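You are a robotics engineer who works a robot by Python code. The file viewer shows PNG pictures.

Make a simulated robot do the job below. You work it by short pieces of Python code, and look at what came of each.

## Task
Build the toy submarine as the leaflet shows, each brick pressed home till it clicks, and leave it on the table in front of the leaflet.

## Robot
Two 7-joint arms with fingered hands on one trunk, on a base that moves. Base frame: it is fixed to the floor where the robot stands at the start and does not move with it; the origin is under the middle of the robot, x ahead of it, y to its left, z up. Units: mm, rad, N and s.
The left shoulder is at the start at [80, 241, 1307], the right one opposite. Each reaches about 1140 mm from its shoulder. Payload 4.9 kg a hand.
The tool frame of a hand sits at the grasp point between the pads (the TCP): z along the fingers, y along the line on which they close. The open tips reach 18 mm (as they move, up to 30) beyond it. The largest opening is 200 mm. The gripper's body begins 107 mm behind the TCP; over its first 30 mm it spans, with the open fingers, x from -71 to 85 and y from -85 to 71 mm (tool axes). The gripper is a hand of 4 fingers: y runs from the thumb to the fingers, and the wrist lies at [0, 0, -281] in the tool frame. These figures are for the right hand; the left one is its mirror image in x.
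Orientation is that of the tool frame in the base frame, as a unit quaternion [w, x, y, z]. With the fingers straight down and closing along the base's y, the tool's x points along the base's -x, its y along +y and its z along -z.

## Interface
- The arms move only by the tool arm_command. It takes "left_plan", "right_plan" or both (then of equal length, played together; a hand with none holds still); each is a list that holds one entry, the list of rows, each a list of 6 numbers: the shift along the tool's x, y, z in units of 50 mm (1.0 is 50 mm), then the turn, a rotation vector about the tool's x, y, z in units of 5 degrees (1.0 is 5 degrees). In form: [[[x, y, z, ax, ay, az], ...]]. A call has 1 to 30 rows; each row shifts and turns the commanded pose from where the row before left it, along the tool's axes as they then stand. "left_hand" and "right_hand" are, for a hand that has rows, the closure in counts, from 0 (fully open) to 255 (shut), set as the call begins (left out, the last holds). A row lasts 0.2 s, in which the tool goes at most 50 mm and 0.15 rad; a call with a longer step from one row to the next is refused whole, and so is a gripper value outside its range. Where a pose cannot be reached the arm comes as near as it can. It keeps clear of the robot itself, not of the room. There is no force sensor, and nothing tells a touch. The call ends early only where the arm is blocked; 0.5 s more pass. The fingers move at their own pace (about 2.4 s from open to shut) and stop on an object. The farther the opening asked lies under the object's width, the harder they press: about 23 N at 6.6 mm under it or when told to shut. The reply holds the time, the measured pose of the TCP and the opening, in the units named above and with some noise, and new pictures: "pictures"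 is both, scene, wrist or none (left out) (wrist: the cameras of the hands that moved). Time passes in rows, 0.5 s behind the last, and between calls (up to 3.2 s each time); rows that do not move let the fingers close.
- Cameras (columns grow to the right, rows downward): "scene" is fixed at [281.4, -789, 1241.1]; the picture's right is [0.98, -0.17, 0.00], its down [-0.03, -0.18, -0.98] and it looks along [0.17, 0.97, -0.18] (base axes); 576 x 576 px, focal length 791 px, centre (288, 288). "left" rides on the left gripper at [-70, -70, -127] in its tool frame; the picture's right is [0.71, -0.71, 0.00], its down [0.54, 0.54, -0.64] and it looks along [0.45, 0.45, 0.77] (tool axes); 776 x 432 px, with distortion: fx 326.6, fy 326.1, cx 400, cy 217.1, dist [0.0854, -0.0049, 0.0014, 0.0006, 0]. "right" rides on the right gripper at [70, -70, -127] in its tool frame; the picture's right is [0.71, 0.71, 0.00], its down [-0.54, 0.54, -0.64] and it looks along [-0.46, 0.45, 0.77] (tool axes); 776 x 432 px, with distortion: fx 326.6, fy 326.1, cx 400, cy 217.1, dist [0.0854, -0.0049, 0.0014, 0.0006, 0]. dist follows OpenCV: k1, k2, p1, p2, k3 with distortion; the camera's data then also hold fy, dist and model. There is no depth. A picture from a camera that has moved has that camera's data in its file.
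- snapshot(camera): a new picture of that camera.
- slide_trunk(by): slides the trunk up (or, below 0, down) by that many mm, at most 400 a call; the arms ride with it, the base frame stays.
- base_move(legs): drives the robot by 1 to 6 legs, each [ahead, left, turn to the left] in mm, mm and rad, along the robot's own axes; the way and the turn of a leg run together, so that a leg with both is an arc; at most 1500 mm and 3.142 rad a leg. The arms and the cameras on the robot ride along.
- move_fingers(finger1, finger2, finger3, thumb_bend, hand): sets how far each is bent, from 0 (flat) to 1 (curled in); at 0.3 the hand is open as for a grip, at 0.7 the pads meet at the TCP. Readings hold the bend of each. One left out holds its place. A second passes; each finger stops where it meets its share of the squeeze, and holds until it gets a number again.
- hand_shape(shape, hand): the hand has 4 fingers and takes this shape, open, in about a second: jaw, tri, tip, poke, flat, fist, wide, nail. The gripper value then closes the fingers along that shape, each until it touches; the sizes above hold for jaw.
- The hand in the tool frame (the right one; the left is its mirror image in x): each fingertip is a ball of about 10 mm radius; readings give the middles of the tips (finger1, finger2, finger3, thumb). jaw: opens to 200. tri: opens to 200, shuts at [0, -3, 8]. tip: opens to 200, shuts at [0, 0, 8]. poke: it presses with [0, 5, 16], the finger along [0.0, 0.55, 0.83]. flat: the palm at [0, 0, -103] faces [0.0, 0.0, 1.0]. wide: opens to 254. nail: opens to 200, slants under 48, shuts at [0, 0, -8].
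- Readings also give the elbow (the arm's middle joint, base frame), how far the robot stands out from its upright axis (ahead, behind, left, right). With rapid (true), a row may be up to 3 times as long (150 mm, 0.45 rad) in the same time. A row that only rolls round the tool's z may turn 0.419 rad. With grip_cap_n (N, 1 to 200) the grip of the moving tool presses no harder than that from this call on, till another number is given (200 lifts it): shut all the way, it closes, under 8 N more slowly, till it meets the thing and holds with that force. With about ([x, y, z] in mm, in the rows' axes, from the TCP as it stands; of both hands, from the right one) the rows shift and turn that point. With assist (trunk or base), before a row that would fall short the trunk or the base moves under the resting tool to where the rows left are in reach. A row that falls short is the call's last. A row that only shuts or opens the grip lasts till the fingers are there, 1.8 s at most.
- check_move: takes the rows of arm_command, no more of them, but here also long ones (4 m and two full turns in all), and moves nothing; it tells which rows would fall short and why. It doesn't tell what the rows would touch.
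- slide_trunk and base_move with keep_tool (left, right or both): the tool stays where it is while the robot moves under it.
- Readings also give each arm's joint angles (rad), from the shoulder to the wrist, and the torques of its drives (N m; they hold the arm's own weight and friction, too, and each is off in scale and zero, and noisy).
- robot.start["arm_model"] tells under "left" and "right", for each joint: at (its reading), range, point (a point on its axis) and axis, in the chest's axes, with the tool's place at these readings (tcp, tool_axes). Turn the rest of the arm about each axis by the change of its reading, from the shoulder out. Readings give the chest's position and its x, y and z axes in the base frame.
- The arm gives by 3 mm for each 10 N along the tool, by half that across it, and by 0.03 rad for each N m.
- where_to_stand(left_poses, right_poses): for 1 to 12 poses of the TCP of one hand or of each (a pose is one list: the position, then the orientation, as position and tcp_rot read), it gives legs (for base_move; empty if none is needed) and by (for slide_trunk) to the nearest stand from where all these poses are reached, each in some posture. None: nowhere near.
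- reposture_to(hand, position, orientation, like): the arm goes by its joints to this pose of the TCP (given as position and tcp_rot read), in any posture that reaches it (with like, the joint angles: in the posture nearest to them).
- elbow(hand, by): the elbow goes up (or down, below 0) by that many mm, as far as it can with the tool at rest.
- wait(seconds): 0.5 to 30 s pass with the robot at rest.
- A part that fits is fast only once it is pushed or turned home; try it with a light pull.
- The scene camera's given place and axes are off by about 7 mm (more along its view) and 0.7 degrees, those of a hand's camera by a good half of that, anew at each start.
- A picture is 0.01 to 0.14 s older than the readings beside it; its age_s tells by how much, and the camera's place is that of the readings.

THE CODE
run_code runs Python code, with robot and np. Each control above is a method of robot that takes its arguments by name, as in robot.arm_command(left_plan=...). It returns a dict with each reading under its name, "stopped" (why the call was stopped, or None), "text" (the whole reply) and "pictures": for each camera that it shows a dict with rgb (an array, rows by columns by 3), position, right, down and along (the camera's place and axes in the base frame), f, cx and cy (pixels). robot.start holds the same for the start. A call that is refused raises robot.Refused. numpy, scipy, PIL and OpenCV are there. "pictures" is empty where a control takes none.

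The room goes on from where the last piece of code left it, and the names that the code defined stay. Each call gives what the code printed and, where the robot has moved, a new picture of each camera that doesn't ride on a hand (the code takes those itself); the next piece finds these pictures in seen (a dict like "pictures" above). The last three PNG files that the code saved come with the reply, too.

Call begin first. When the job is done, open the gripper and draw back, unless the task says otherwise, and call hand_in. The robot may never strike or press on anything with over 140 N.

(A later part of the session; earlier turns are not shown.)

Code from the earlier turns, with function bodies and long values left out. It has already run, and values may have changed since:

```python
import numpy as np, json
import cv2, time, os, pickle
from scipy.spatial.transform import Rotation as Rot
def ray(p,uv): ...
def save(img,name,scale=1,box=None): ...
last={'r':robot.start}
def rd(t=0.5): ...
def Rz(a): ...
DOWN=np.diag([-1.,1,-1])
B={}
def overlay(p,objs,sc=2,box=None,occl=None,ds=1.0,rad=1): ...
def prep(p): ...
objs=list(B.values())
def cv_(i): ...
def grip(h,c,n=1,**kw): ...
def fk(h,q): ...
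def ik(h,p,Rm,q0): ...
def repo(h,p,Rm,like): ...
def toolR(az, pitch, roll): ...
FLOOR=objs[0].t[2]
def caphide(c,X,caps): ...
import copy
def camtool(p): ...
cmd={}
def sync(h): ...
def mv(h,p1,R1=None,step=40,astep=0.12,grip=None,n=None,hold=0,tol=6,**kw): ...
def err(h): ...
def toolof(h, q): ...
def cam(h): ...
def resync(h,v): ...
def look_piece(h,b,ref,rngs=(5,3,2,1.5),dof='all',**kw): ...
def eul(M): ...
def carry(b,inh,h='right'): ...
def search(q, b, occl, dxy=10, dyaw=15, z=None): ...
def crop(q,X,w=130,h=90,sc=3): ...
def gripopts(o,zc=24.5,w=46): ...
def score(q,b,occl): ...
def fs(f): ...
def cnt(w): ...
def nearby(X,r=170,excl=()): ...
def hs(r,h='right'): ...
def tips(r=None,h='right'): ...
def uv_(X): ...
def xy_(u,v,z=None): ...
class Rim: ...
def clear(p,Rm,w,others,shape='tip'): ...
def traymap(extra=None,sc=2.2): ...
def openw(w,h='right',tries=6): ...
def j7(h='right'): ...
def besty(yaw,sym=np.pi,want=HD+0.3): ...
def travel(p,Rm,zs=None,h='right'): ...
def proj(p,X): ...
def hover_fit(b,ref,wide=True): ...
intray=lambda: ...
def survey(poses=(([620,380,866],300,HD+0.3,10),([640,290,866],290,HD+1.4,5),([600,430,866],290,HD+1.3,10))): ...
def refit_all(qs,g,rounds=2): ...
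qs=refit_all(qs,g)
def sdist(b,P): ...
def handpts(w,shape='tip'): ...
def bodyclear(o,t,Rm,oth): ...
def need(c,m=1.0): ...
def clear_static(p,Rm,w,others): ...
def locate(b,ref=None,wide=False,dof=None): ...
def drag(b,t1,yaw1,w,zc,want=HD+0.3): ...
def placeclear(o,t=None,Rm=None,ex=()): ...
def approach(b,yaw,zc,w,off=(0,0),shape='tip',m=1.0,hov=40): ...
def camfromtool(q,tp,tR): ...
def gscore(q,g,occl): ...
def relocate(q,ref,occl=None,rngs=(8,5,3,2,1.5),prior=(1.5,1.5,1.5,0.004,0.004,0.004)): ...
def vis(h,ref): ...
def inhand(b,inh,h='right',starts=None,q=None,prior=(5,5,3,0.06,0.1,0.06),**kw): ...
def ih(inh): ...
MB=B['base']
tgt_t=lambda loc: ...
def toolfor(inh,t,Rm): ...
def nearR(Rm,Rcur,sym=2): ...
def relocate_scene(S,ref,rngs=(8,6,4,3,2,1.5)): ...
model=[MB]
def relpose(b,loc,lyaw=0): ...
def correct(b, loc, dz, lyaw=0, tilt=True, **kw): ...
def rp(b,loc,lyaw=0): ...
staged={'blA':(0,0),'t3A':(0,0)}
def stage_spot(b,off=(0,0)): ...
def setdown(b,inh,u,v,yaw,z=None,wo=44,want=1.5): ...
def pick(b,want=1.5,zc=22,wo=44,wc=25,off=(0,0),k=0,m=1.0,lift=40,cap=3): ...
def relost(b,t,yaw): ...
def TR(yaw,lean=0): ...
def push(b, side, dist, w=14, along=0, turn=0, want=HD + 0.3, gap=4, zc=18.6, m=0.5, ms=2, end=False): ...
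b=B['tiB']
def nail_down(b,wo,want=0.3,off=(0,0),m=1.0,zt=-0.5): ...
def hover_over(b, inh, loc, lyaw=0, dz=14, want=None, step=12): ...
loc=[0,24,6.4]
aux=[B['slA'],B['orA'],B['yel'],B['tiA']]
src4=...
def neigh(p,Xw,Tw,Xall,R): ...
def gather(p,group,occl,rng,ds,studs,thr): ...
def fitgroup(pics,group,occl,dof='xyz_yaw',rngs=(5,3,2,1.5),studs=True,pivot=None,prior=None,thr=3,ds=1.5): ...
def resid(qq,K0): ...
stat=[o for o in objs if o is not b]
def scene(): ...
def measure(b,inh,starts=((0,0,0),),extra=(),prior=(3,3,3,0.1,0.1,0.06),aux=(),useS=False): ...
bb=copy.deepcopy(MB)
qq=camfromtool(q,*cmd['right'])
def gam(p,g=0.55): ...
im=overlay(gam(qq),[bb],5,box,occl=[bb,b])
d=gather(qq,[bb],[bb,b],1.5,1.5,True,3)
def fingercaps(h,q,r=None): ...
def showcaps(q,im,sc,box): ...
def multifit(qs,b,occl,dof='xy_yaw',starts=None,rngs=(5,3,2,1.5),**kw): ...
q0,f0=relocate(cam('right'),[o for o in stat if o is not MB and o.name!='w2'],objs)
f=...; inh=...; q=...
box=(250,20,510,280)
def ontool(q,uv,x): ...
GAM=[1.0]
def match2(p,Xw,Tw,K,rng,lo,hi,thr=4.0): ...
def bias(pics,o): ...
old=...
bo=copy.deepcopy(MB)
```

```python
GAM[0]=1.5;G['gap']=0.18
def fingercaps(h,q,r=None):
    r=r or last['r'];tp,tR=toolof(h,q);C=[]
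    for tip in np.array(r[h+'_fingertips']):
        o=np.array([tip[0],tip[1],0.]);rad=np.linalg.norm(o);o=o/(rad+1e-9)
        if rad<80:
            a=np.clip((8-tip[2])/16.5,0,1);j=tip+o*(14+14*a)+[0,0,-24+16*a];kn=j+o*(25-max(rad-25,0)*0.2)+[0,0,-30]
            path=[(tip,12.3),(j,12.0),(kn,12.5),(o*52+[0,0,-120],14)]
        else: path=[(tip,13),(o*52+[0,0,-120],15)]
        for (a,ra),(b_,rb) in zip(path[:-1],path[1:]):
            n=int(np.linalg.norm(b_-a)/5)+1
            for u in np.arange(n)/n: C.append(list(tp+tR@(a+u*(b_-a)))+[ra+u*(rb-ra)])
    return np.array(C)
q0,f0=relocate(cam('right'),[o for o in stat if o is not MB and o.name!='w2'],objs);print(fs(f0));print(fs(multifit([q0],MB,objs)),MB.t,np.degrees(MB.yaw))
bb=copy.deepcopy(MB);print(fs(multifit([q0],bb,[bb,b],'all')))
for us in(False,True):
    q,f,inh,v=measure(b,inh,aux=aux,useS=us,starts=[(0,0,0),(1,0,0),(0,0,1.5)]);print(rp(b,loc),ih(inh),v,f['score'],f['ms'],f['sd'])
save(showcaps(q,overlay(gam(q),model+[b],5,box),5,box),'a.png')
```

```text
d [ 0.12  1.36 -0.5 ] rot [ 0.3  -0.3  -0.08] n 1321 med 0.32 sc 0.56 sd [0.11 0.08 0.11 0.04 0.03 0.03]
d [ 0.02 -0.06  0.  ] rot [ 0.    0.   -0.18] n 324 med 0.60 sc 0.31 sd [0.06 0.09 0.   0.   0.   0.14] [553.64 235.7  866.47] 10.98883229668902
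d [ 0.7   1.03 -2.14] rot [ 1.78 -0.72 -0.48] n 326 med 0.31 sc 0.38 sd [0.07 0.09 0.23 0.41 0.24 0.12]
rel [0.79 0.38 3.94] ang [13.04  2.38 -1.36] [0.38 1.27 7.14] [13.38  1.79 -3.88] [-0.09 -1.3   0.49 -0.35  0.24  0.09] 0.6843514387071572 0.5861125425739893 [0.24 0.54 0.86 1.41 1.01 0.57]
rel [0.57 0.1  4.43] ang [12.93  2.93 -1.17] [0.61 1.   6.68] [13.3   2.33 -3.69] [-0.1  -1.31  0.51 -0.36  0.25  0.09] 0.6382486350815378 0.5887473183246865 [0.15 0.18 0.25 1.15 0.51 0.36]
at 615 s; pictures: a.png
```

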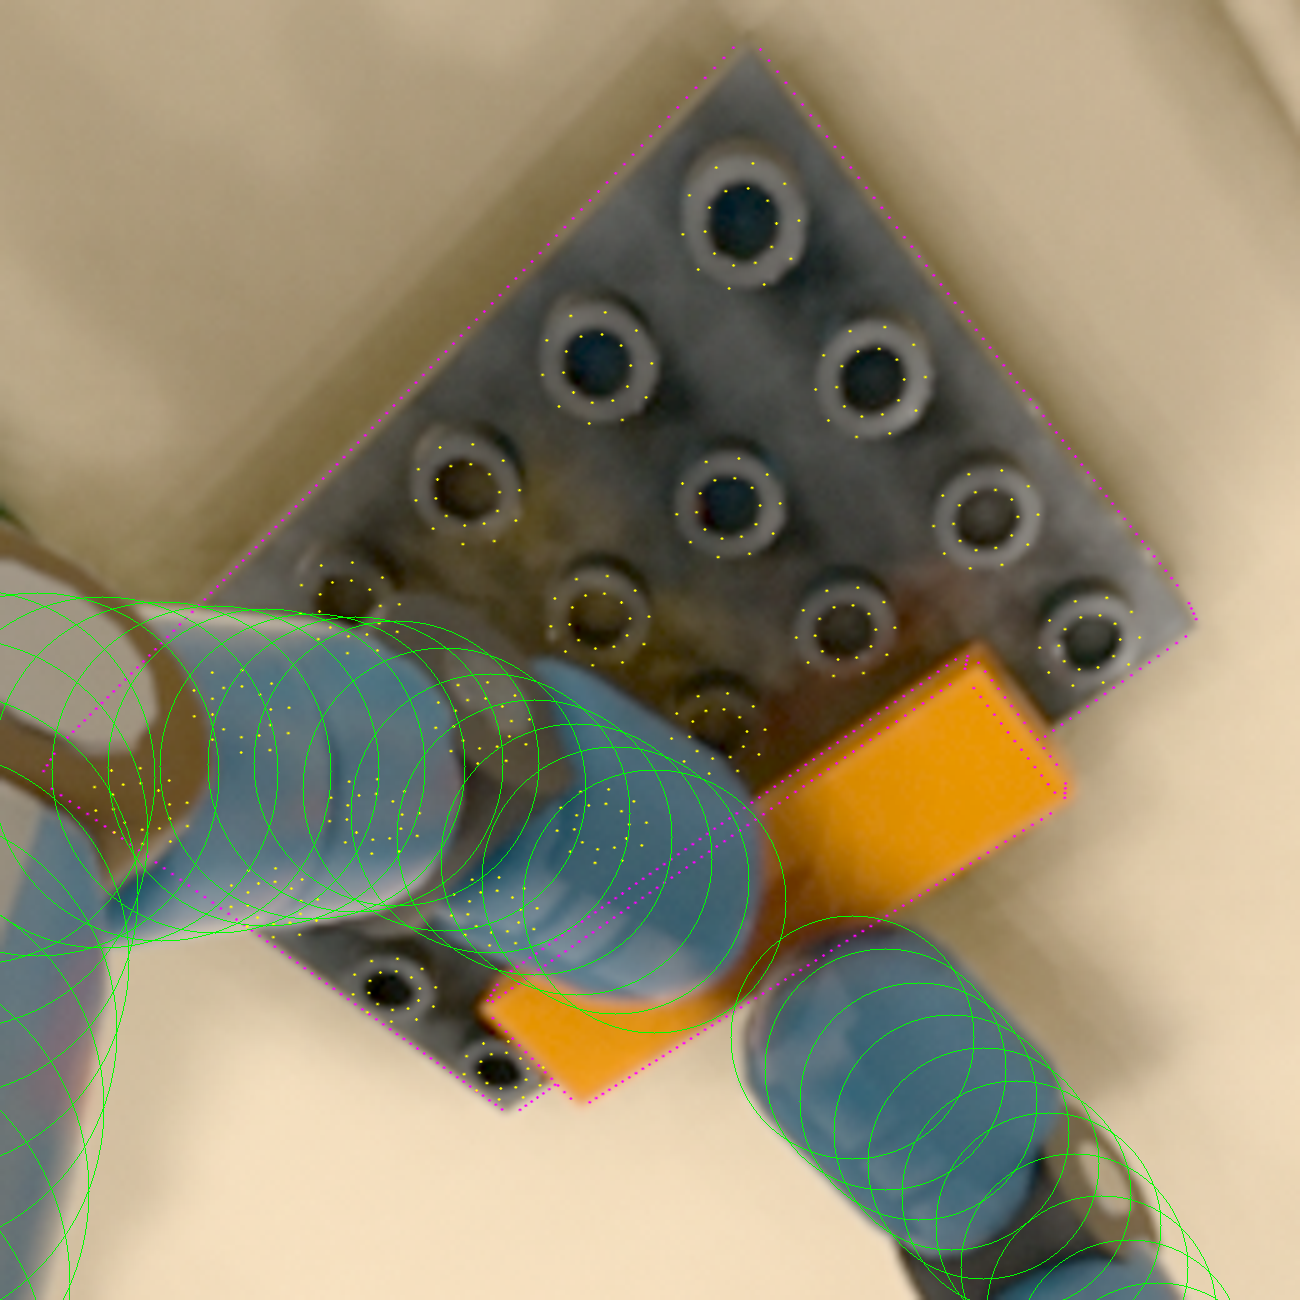

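```python
s4=src4[src4.index('def gather'):src4.index('def fitgroup')].replace("np.where((Ks==0)&(dm<2.5),0.4,1)","np.where((Ks==0)&(dm<3.0),0.1 if rng<2.1 else 0.5,1)")
exec(s4)
q0,f0=relocate(cam('right'),[o for o in stat if o is not MB and o.name!='w2'],objs);print(fs(multifit([q0],MB,objs)))
q,f,inh,v0=measure(b,inh,aux=aux,useS=True);print(rp(b,loc),ih(inh),v0,f['score'])
d,a=relpose(b,loc)
mv('right',cmd['right'][0]+MB.R@[-d[0],-d[1]+0.2,0],Rz(-np.radians(a[2]))@cmd['right'][1])
ims=[]
for i in range(7):
    mv('right',cmd['right'][0]+MB.R@[0,0.25 if 0<i<5 else 0,-1.0 if i else 0]);q,f,inh,v=measure(b,inh,aux=aux,useS=True,starts=[(0,0,0),(0,0,-1)])
    print(i,rp(b,loc),ih(inh),'give',(v-v0)[:3],round(f['score'],2),tips()[6:]);ims.append(overlay(gam(q),[b],2.5,(320,120,480,260)))
    if f['score']<0.4: break
while len(ims)<8: ims.append(ims[0]*0)
save(np.vstack([np.hstack(ims[:4]),np.hstack(ims[4:8])]),'a.png');save(overlay(last['S'],model+[b],9,(290,370,420,440)),'b.png')
```

```text
d [-0.11 -0.43  0.  ] rot [ 0.    0.   -0.48] n 278 med 0.34 sc 0.39 sd [0.08 0.08 0.   0.   0.   0.14]
rel [0.5  0.43 4.42] ang [12.93  3.19 -0.61] [0.65 0.92 6.55] [13.25  2.53 -3.62] [-0.11 -1.32  0.38 -0.29  0.26  0.1 ] 0.6390567557919936
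0 rel [0.21 0.42 5.04] ang [12.89  3.12 -0.11] [0.62 0.94 6.59] [13.25  2.53 -3.62] give [0.14 0.25 0.66] 0.63 w6.3 | 13.3,-7.5  -13.0,-8.8 | side 146,-13 -146,-13
1 rel [0.59 0.2  3.77] ang [12.96  2.61 -0.31] [0.64 0.82 6.52] [13.3   1.98 -3.82] give [ 0.58 -0.03  0.32] 0.64 w6.3 | 13.3,-7.5  -13.0,-8.8 | side 146,-13 -146,-13
2 rel [ 0.5  -0.14  3.4 ] ang [ 6.46  1.77 -0.06] [ 0.5  -0.29  5.72] [ 6.75  1.33 -3.61] give [0.2  0.4  0.14] 0.66 w6.3 | 13.1,-7.8  -13.0,-8.8 | side 146,-13 -146,-13
3 rel [1.47 0.23 2.7 ] ang [13.03  2.39  0.32] [-0.88  0.09  5.82] [13.6   1.83 -3.05] give [-0.12  0.04  0.55] 0.66 w7.3 | 13.1,-7.8  -13.0,-8.8 | side 146,-13 -146,-13
4 rel [1.49 0.33 2.52] ang [11.66  2.    0.37] [-0.77 -0.82  5.87] [12.16  1.48 -3.04] give [-0.19  0.79  1.42] 0.66 w6.5 | 13.1,-7.8  -13.0,-8.8 | side 146,-13 -146,-13
5 rel [1.49 0.33 2.46] ang [10.91  1.96  0.29] [-0.52 -0.92  5.43] [11.35  1.45 -3.11] give [0.03 0.94 1.92] 0.67 w8.0 | 13.1,-7.8  -13.0,-8.8 | side 146,-13 -146,-13
6 rel [1.57 0.34 2.28] ang [9.44 1.91 0.32] [-0.65 -0.71  5.6 ] [ 9.93  1.52 -3.09] give [0.02 0.73 2.9 ] 0.68 w7.3 | 13.1,-7.8  -13.0,-8.8 | side 146,-13 -146,-13
at 621 s; pictures: scene, a.png, b.png
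```

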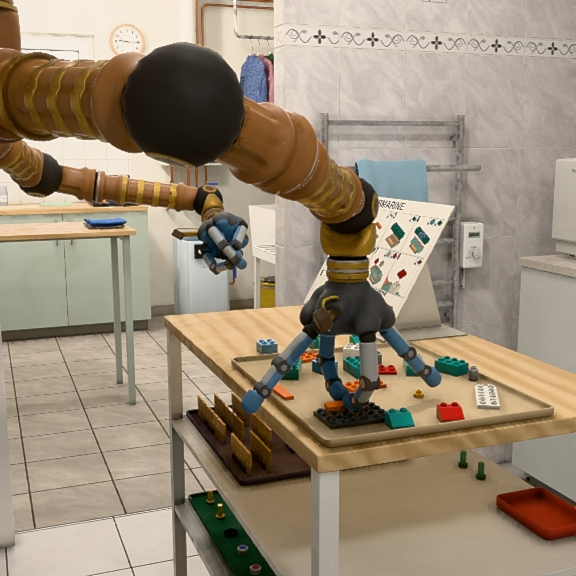

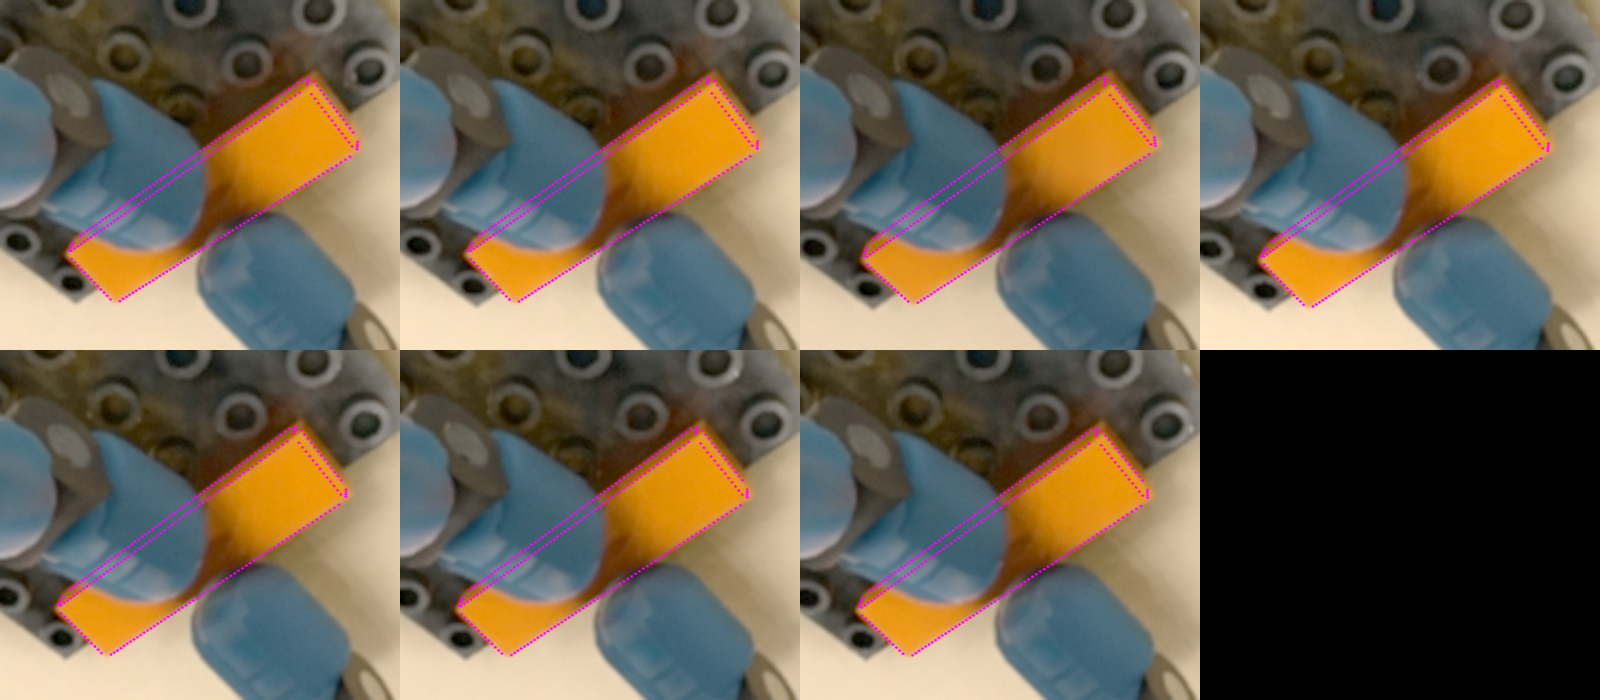

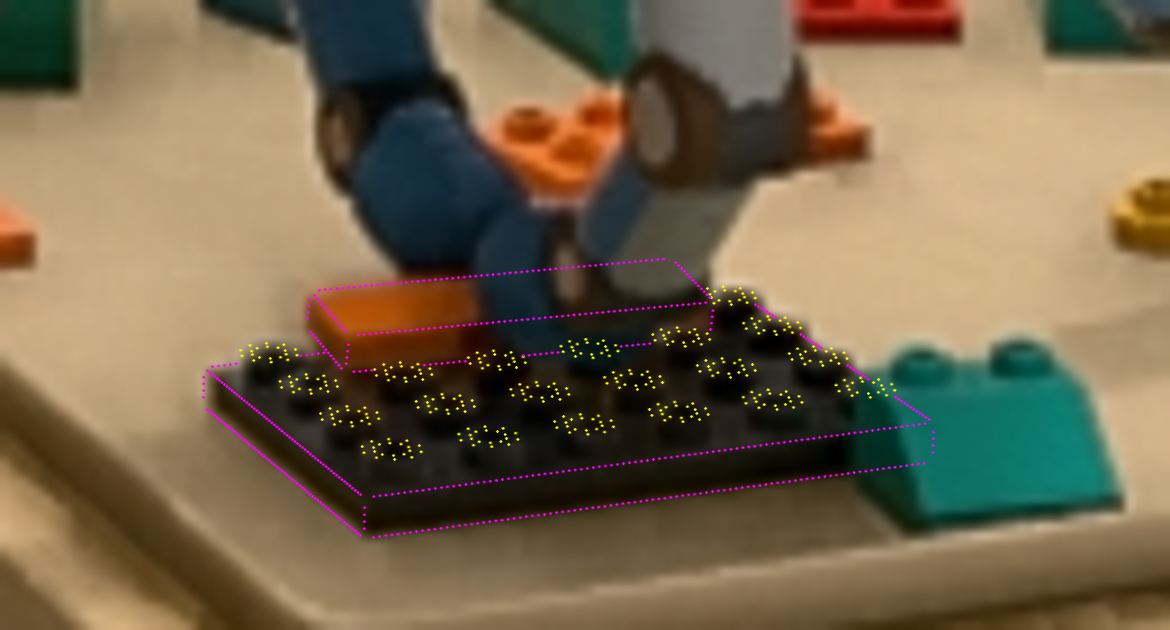

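```python
def measure(b,inh,starts=((0,0,0),),extra=(),prior=(3,3,3,0.1,0.1,0.06),aux=(),useS=False):
    aux=list(aux);extra=list(extra);q=cam('right')
    q,f0=relocate(q,aux if aux else model,model+[b]);tp,tR=toolof('right',q)
    if useS: S=scene();S['caps']=q['caps'];S['w']=0.5;extra.append(S);last['S']=S
    b.t=tp+tR@inh[0];b.R=tR@inh[1]
    if aux: f0=fitgroup([q],model,model+[b],'xy_yaw',rngs=(3,2,1.5,1.5));f0['score']=gscore(q,model,model+[b])
    f=multifit([q]+extra,b,model+[b],'all',starts=[tR@np.array(s,float) for s in starts],prior=prior,rngs=(4,2.5,1.5,1.5))
    v=np.concatenate([tp-cmd['right'][0],np.degrees(Rot.from_matrix(tR@cmd['right'][1].T).as_rotvec())])
    f['ms']=f0['score'];f['md']=f0['d']
    return q,f,(tR.T@(b.t-tp),tR.T@b.R),v
aux=[B[n] for n in('slA','orA','yel','tiA','t4A','t4C','slR','blB')]
ims=[]
for i in range(5):
    mv('right',cmd['right'][0]+[0,0,-1.5 if i else 0],tol=15);q,f,inh,v=measure(b,inh,aux=aux,useS=True,starts=[(0,0,0),(0,0,1),(0,0,-1)])
    print(i,rp(b,loc),ih(inh),'give',(v-v0)[:3],round(f['score'],2),'plate',f['md'],tips()[6:]);ims.append(overlay(gam(q),[b,MB],2.5,(320,120,480,260)))
    if f['score']<0.4: break
while len(ims)<8: ims.append(ims[0]*0)
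save(np.vstack([np.hstack(ims[:4]),np.hstack(ims[4:8])]),'a.png');save(overlay(last['S'],model+[b],9,(290,370,420,440)),'b.png')
```

```text
0 rel [ 1.32 -0.11  1.77] ang [15.09  2.51  0.08] [-0.78 -0.94  5.38] [15.45  1.93 -2.86] give [0.03 0.51 2.17] 0.59 plate [0.57 0.11 0.  ] w7.6 | 13.1,-7.8  -13.0,-8.8 | side 146,-13 -146,-13
1 rel [ 1.28 -0.13  1.7 ] ang [15.75  2.53  0.19] [-0.83 -0.39  4.27] [16.15  2.02 -2.69] give [-0.03  0.1   2.5 ] 0.61 plate [-0.07  0.19  0.  ] w8.0 | 14.2,-7.0  -13.0,-8.8 | side 146,-13 -146,-13
2 rel [ 1.45 -0.12  1.23] ang [14.79  1.9  -0.03] [-0.97 -0.42  4.12] [15.15  1.43 -2.7 ] give [-0.06  0.05  3.38] 0.61 plate [ 0.03 -0.09  0.  ] w8.0 | 13.6,-7.9  -13.0,-8.8 | side 146,-13 -146,-13
3 rel [ 1.31 -0.07  1.27] ang [14.77  1.86  0.14] [-0.97 -0.47  4.72] [15.18  1.34 -2.67] give [-0.11  0.17  5.51] 0.6 plate [0.03 0.03 0.  ] w6.1 | 13.3,-7.4  -13.0,-8.8 | side 146,-13 -146,-13
4 rel [ 1.29 -0.05  1.18] ang [14.62  1.84  0.13] [-0.95 -0.21  4.38] [15.07  1.32 -2.73] give [ 0.02 -0.02  6.59] 0.62 plate [0.06 0.04 0.  ] w7.4 | 13.3,-7.4  -13.0,-8.8 | side 146,-13 -146,-13
at 625 s; pictures: scene, a.png, b.png
```

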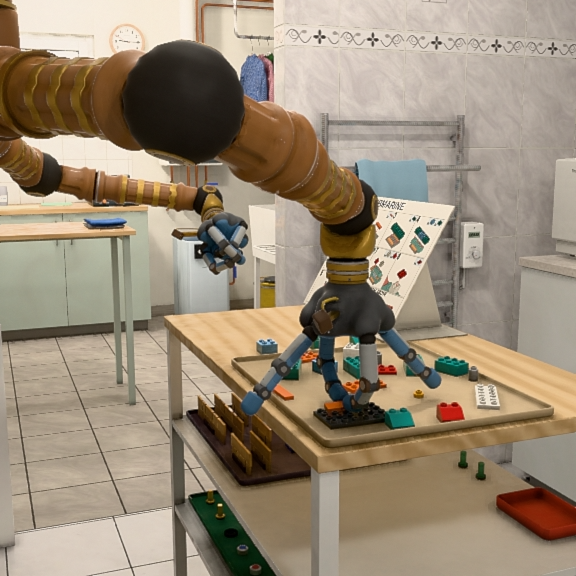

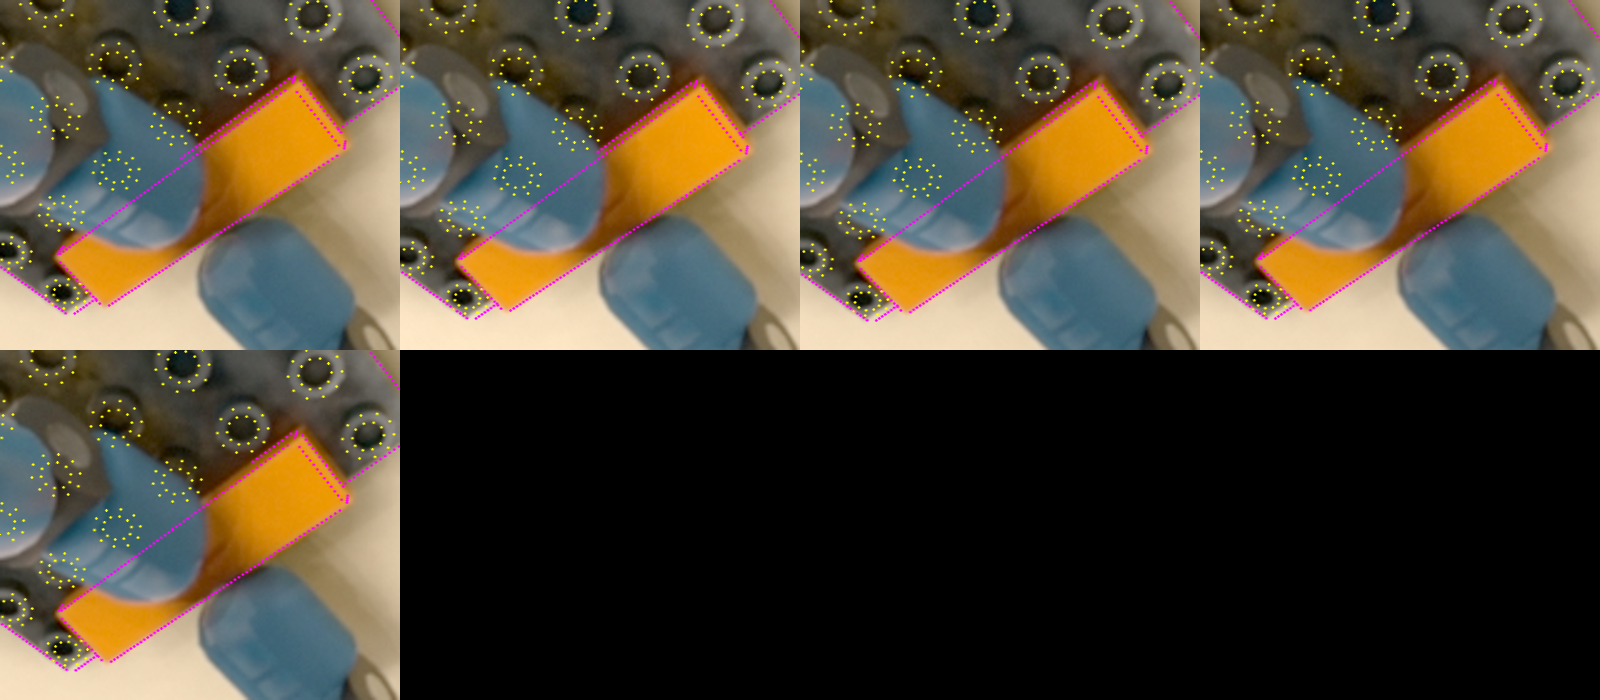

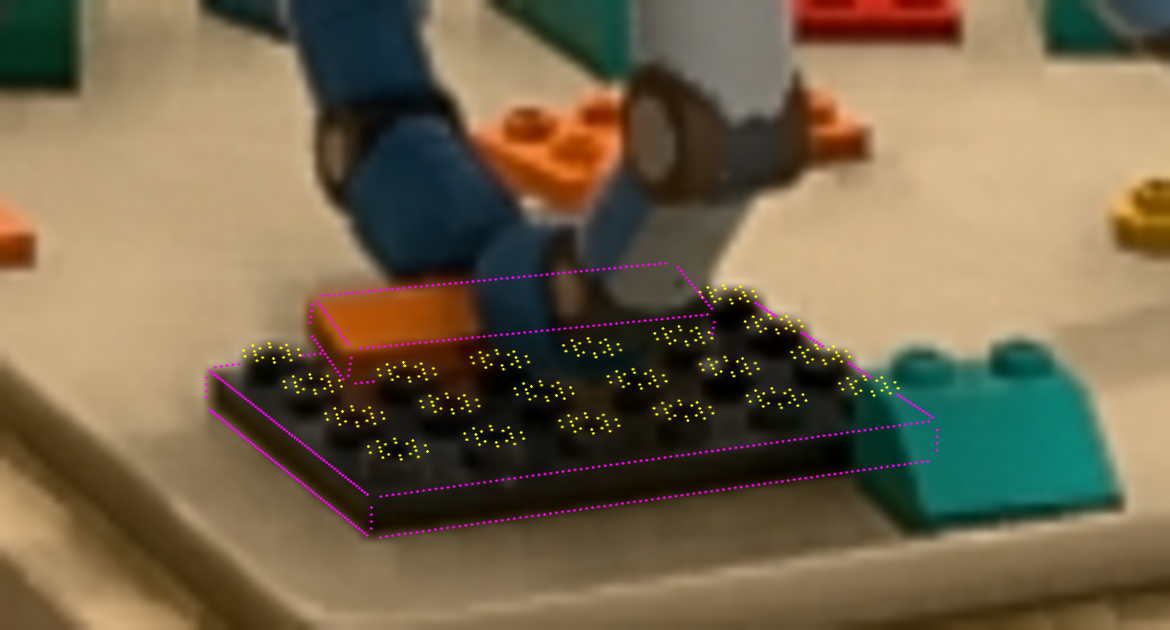

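```python
mv('right',cmd['right'][0]+[0,0,6.0],step=3,tol=15);q,f,inh,v=measure(b,inh,aux=aux,useS=True);print(rp(b,loc),ih(inh),(v-v0)[:3])
grip('right',cnt(26),2);rd();print(tips())
mv('right',cmd['right'][0]+[0,0,12],step=4);grip('right',cnt(44),2);rd()
def look_placed(b,aux=(),useS=False,starts=((0,0,0),(0,0,1.5),(0,0,-1.5),(0,0,0,8,0,0),(0,0,0,-8,0,0)),extra=(),prior=(3,3,3,0.15,0.15,0.06)):
    aux=list(aux);extra=list(extra);q=cam('right');mdl=[o for o in model if o is not b]
    q,f0=relocate(q,aux if aux else mdl,mdl+[b])
    if useS: S=scene();S['caps']=q['caps'];S['w']=0.5;extra.append(S);last['S']=S
    if aux: f0=fitgroup([q],mdl,mdl+[b],'xy_yaw',rngs=(3,2,1.5,1.5))
    f=multifit([q]+extra,b,mdl+[b],'all',starts=list(starts),prior=prior,rngs=(4,2.5,1.5,1.5));return q,f
q,f=look_placed(b,aux,True);print(rp(b,loc),fs(f))
save(overlay(gam(q),model+[b],5,box),'a.png');save(np.vstack([overlay(last['S'],model+[b],9,(290,380,420,435)),overlay(last['S'],[],9,(290,380,420,435))]),'b.png')
```

```text
rel [ 1.19 -0.04  1.33] ang [14.79  1.95  0.22] [-0.87 -1.41  5.78] [15.13  1.36 -2.71] [-0.18  0.97  2.13]
627.5 w26.2 | 22.4,-8.0  -21.9,-8.1 | side 146,-13 -146,-13
rel [1.09 0.64 1.26] ang [14.89  1.83  0.81] d [ 0.18 -0.92 -0.07] rot [ 0.15 -0.17  0.19] n 145 med 0.09 sc 0.67 sd [0.16 0.23 0.33 1.64 0.66 0.41]
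at 630 s; pictures: scene, a.png, b.png
```

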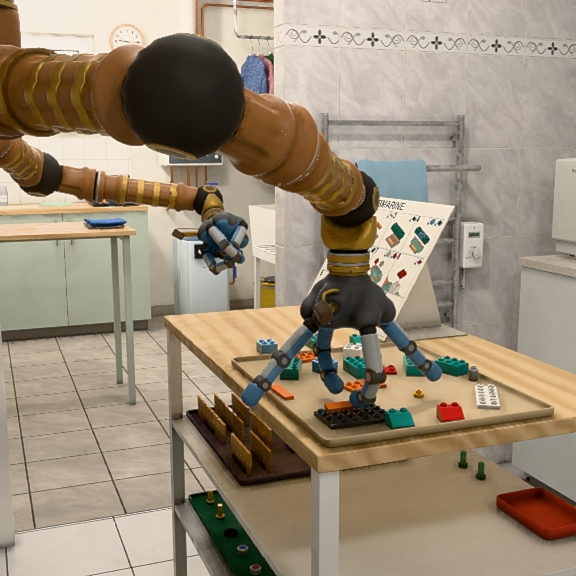

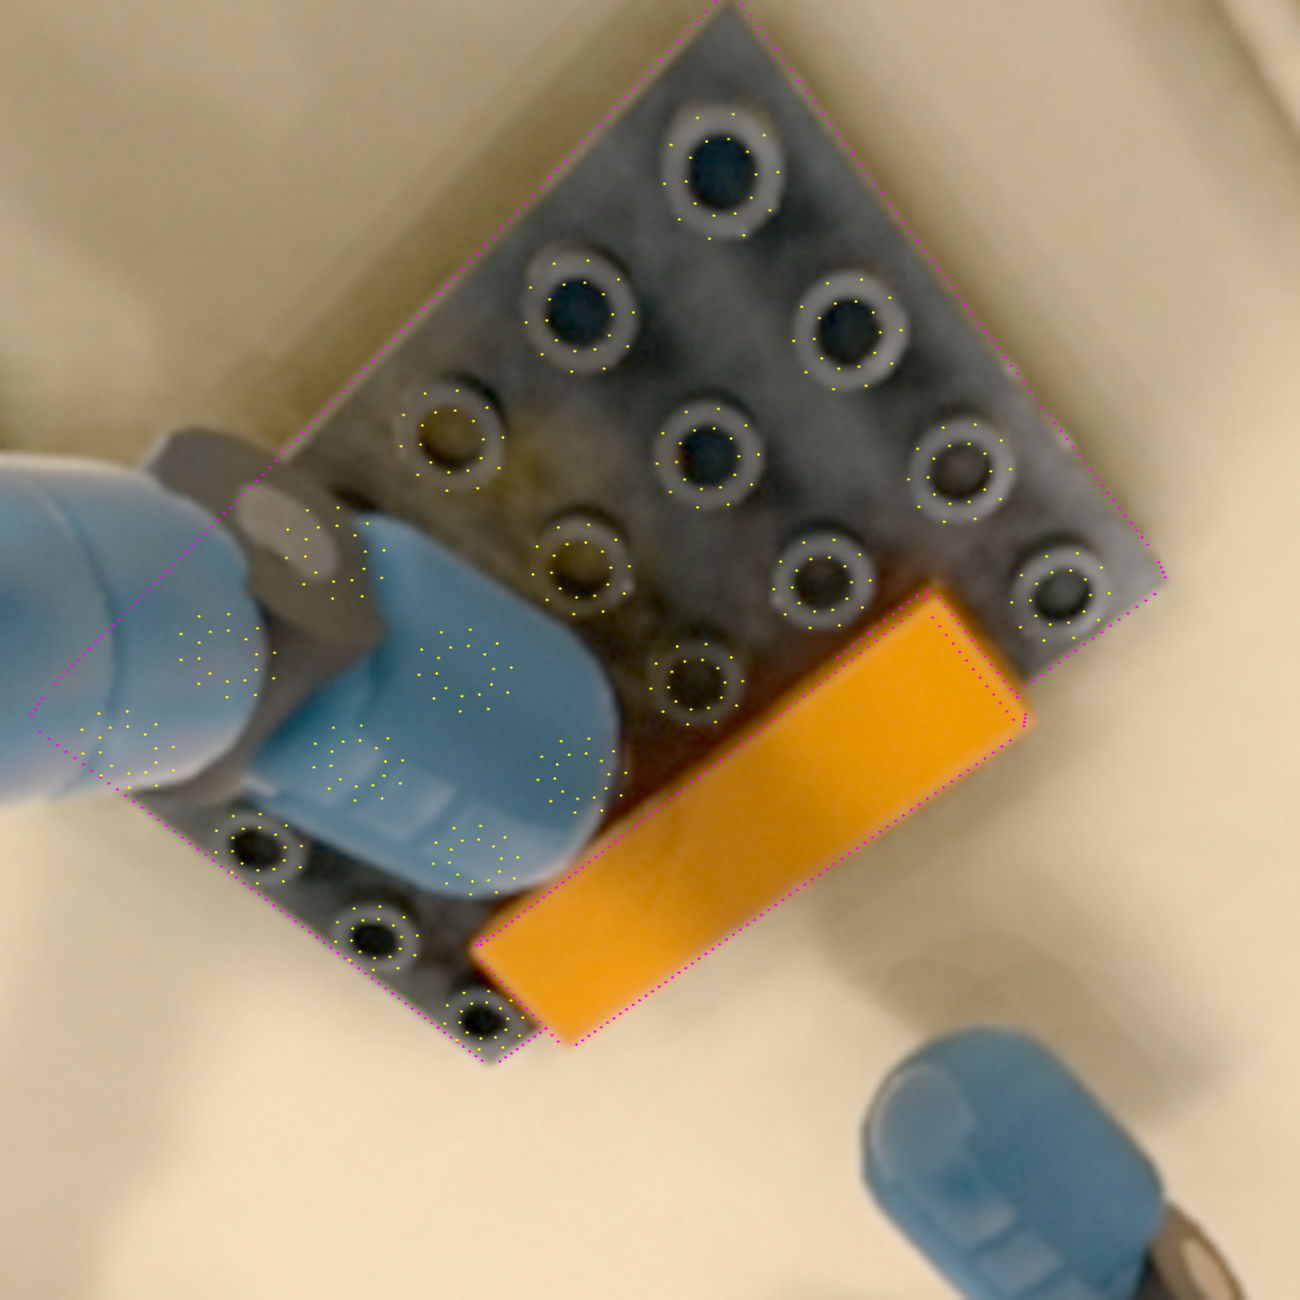

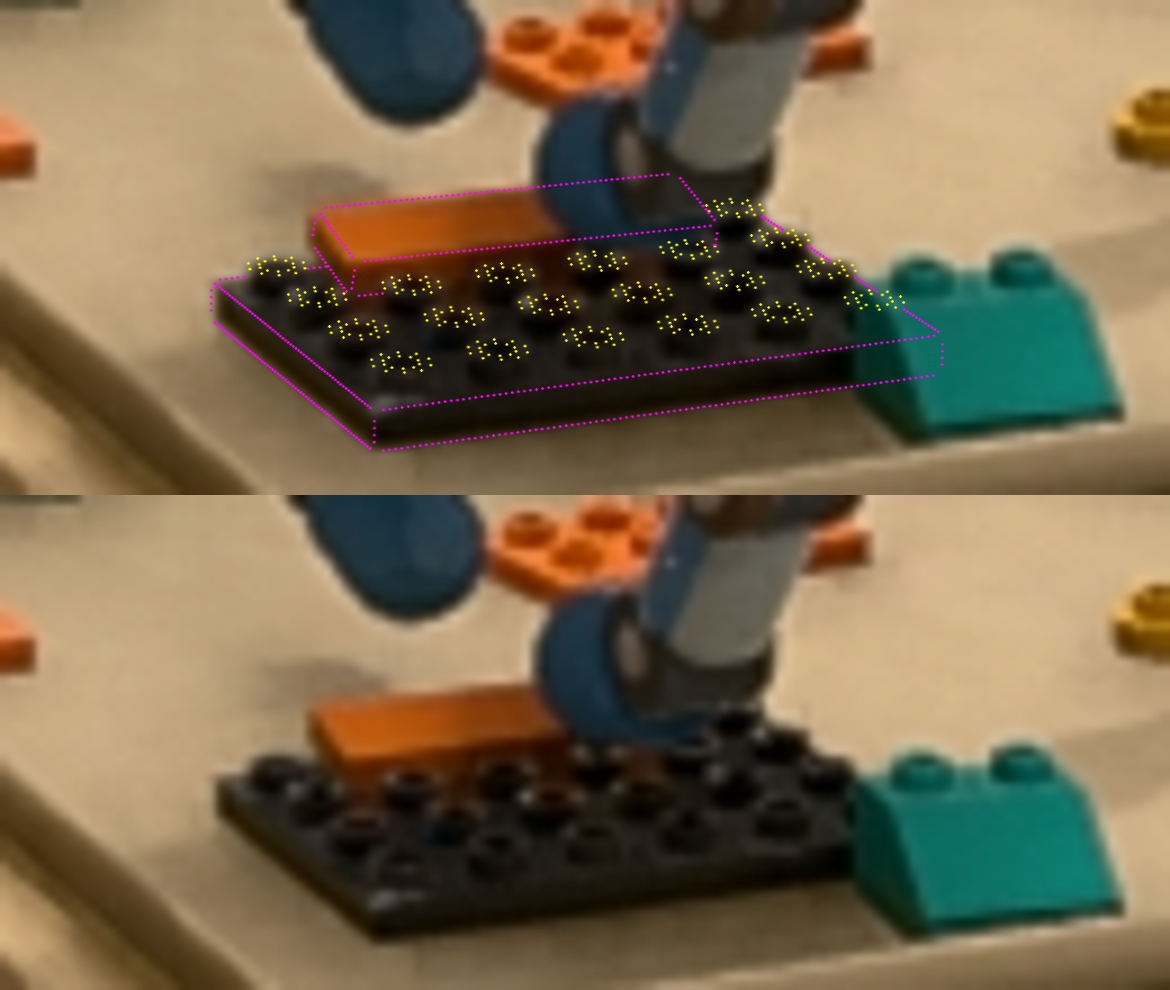

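```python
def press_setup(b,pt,yaw,w,hov=10):
    # pt: point on the top, in the model's axes
    P=tgt_t(pt);Rm=Rz(yaw)@DOWN
    travel(P+[0,0,17+35],Rm,zs=max(cmd['right'][0][2],P[2]+17+35))
    if last['r']['right_shape']!='tip': last['r']=robot.hand_shape(shape='tip',hand='right')
    openw(w);mv('right',P+[0,0,17+hov],step=10)
    return Rm
def armoff(aux,b=None):
    q=cam('right');mdl=[o for o in model if o is not b]
    q,f0=relocate(q,list(aux) if aux else mdl,model+([b] if b else []))
    if aux: fitgroup([q],model+([b] if b and b not in model else []),model+([b] if b else []),'xy_yaw',rngs=(3,2,1.5,1.5))
    tp,tR=toolof('right',q);return np.concatenate([tp-cmd['right'][0],np.degrees(Rot.from_matrix(tR@cmd['right'][1].T).as_rotvec())])
Rm=press_setup(b,[0,26,14.5],MB.yaw+np.pi/2,22)
aux=[B[n] for n in('slA','orA','yel','tiA','t4A','t4C','slR','blB')]
v=armoff(aux,b);print(v);resync('right',v)
ims=[]
for dz in(3,0,-2,-4,-6,-8,-10):
    mv('right',tgt_t([0,26,14.5])+[0,0,17+dz],Rm,step=3,tol=15);q,f=look_placed(b,aux,True,starts=((0,0,0),(0,0,0,-8,0,0)));tp,tR=toolof('right',q)
    print(dz,rp(b,loc),'give',tp-cmd['right'][0],round(f['score'],2),tips()[6:]);ims.append(overlay(gam(q),[b],2.5,(320,120,480,260)))
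while len(ims)<8: ims.append(ims[0]*0)
save(np.vstack([np.hstack(ims[:4]),np.hstack(ims[4:8])]),'a.png');save(np.vstack([overlay(last['S'],model+[b],9,(290,380,420,435)),overlay(last['S'],[],9,(290,380,420,435))]),'b.png')
```

```text
[-1.04 -2.5   1.2  -0.17  0.28  0.19]
3 rel [0.72 0.96 1.59] ang [16.    1.96  0.58] give [-0.35  0.81 -0.29] 0.54 w23.2 | 20.7,8.4  -21.0,8.6 | side 144,-12 -146,-13
0 rel [0.24 1.14 1.65] ang [17.53  5.    0.83] give [0.01 1.12 1.39] 0.42 w23.5 | 20.1,7.9  -19.4,7.9 | side 144,-12 -146,-13
-2 rel [0.29 0.09 2.4 ] ang [5.77 2.75 1.07] give [-0.34  1.75  2.26] 0.48 w21.3 | 19.7,7.6  -20.2,8.2 | side 144,-12 -146,-13
-4 rel [-0.22  0.31  1.22] ang [0.84 1.63 0.5 ] give [-0.45  1.79  4.02] 0.55 w21.5 | 20.1,7.9  -20.2,8.2 | side 144,-12 -146,-13
-6 rel [ 0.08  0.28 -0.07] ang [0.72 1.4  0.54] give [-0.21  1.71  4.64] 0.5 w20.4 | 20.1,7.9  -19.8,8.1 | side 144,-12 -146,-13
-8 rel [ 0.    0.28 -0.14] ang [0.2  1.32 0.33] give [0.1  1.83 6.31] 0.5 w22.5 | 21.8,7.9  -19.8,8.1 | side 144,-12 -146,-13
-10 rel [-0.03  0.28 -0.11] ang [0.41 1.22 0.41] give [-0.1   1.82  7.83] 0.51 w23.9 | 20.2,7.5  -20.8,7.1 | side 144,-12 -146,-13
at 646 s; pictures: scene, a.png, b.png
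```

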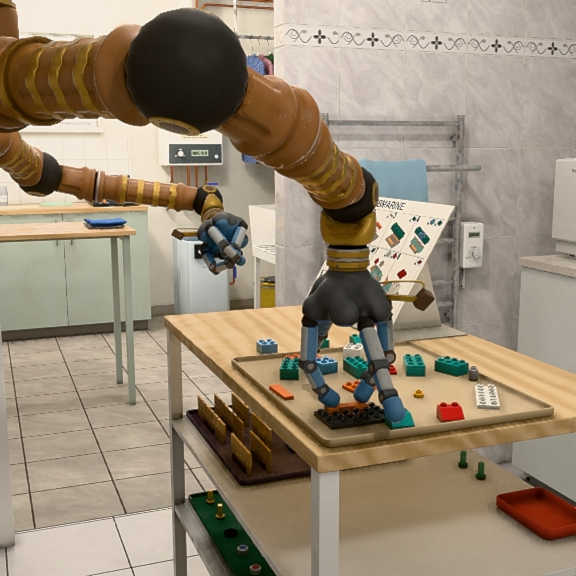

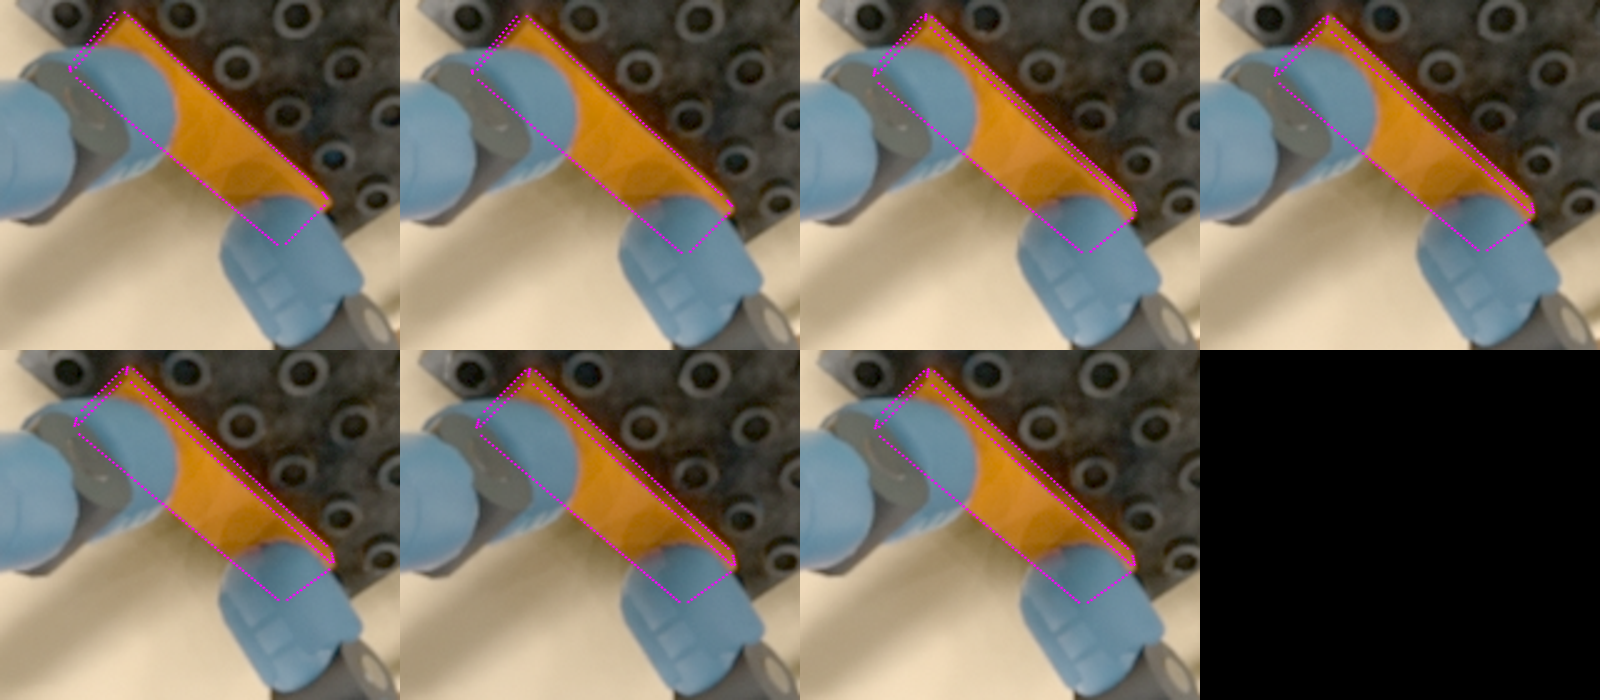

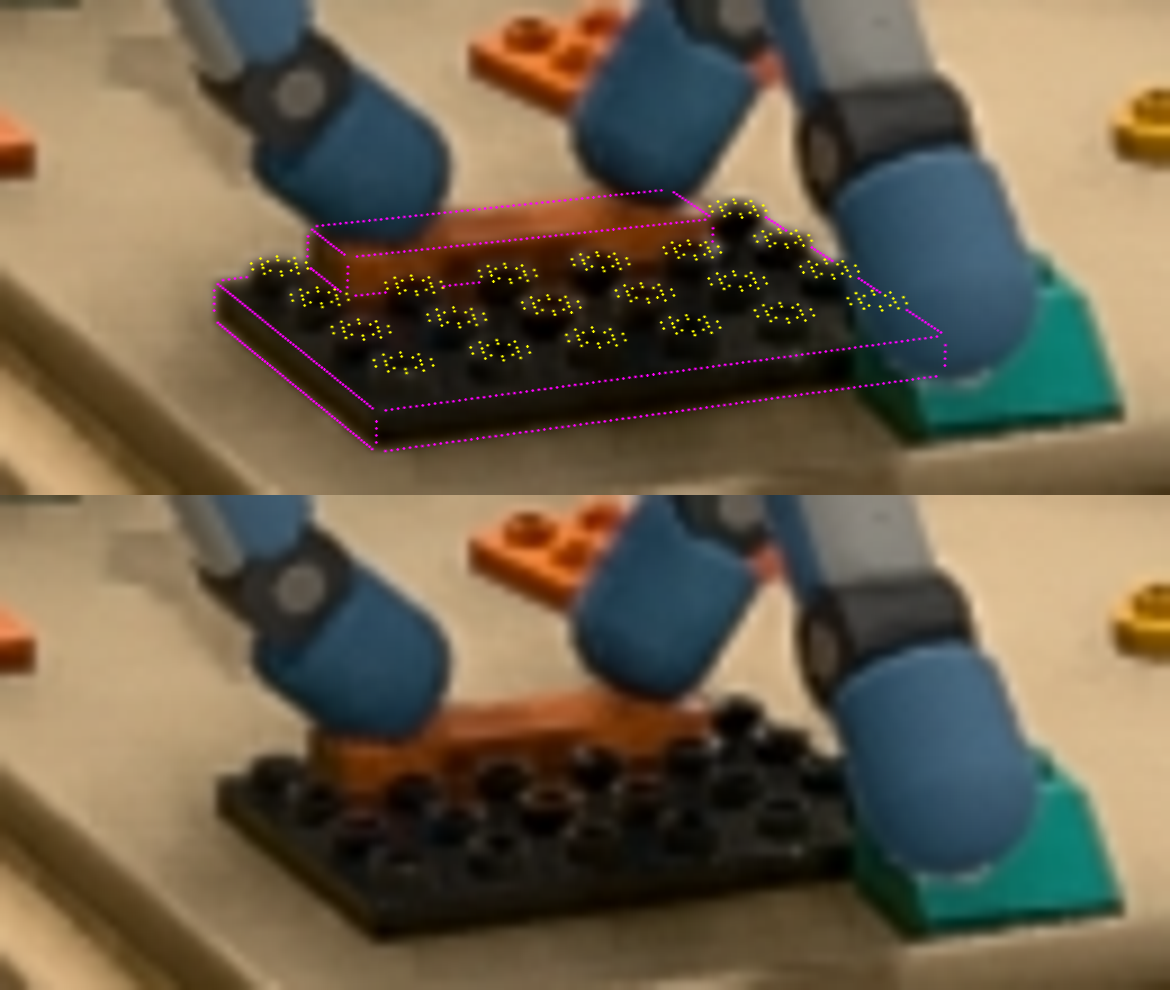

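```python
mv('right',tgt_t([0,26,14.5])+[0,0,17+12],Rm,step=5,tol=15);grip('right',cnt(80),2);rd()
q,f=look_placed(b,aux,True,starts=((0,0,0),(0,0,1.3)));print(rp(b,loc),fs(f))
def commit(b,loc,lyaw=0):
    b.R=nearR(MB.R@Rz(lyaw),b.R,1 if b.kind=='slope' else 4 if b.nx==b.ny else 2) if b.kind!='round' else MB.R.copy();b.t=tgt_t(loc)
    if b not in model: model.append(b)
    staged.pop(b.name,None)
commit(b,loc);save(overlay(gam(q),model,4,(250,20,560,280)),'a.png');save(np.vstack([overlay(last['S'],model,9,(290,380,420,435)),overlay(last['S'],[],9,(290,380,420,435))]),'b.png')
o=B['tiA'];print(uv_(o.t),np.degrees(o.yaw));save(traymap(),'c.png')
```

```text
rel [-0.07  0.21 -0.09] ang [0.24 0.48 0.32] d [-0.04 -0.06  0.02] rot [-0.03 -0.76 -0.08] n 227 med 0.11 sc 0.83 sd [0.19 0.13 0.28 0.94 0.57 0.3 ]
[ 36.97 235.32] 102.99213430071585
at 650 s; pictures: scene, a.png, b.png, c.png
```

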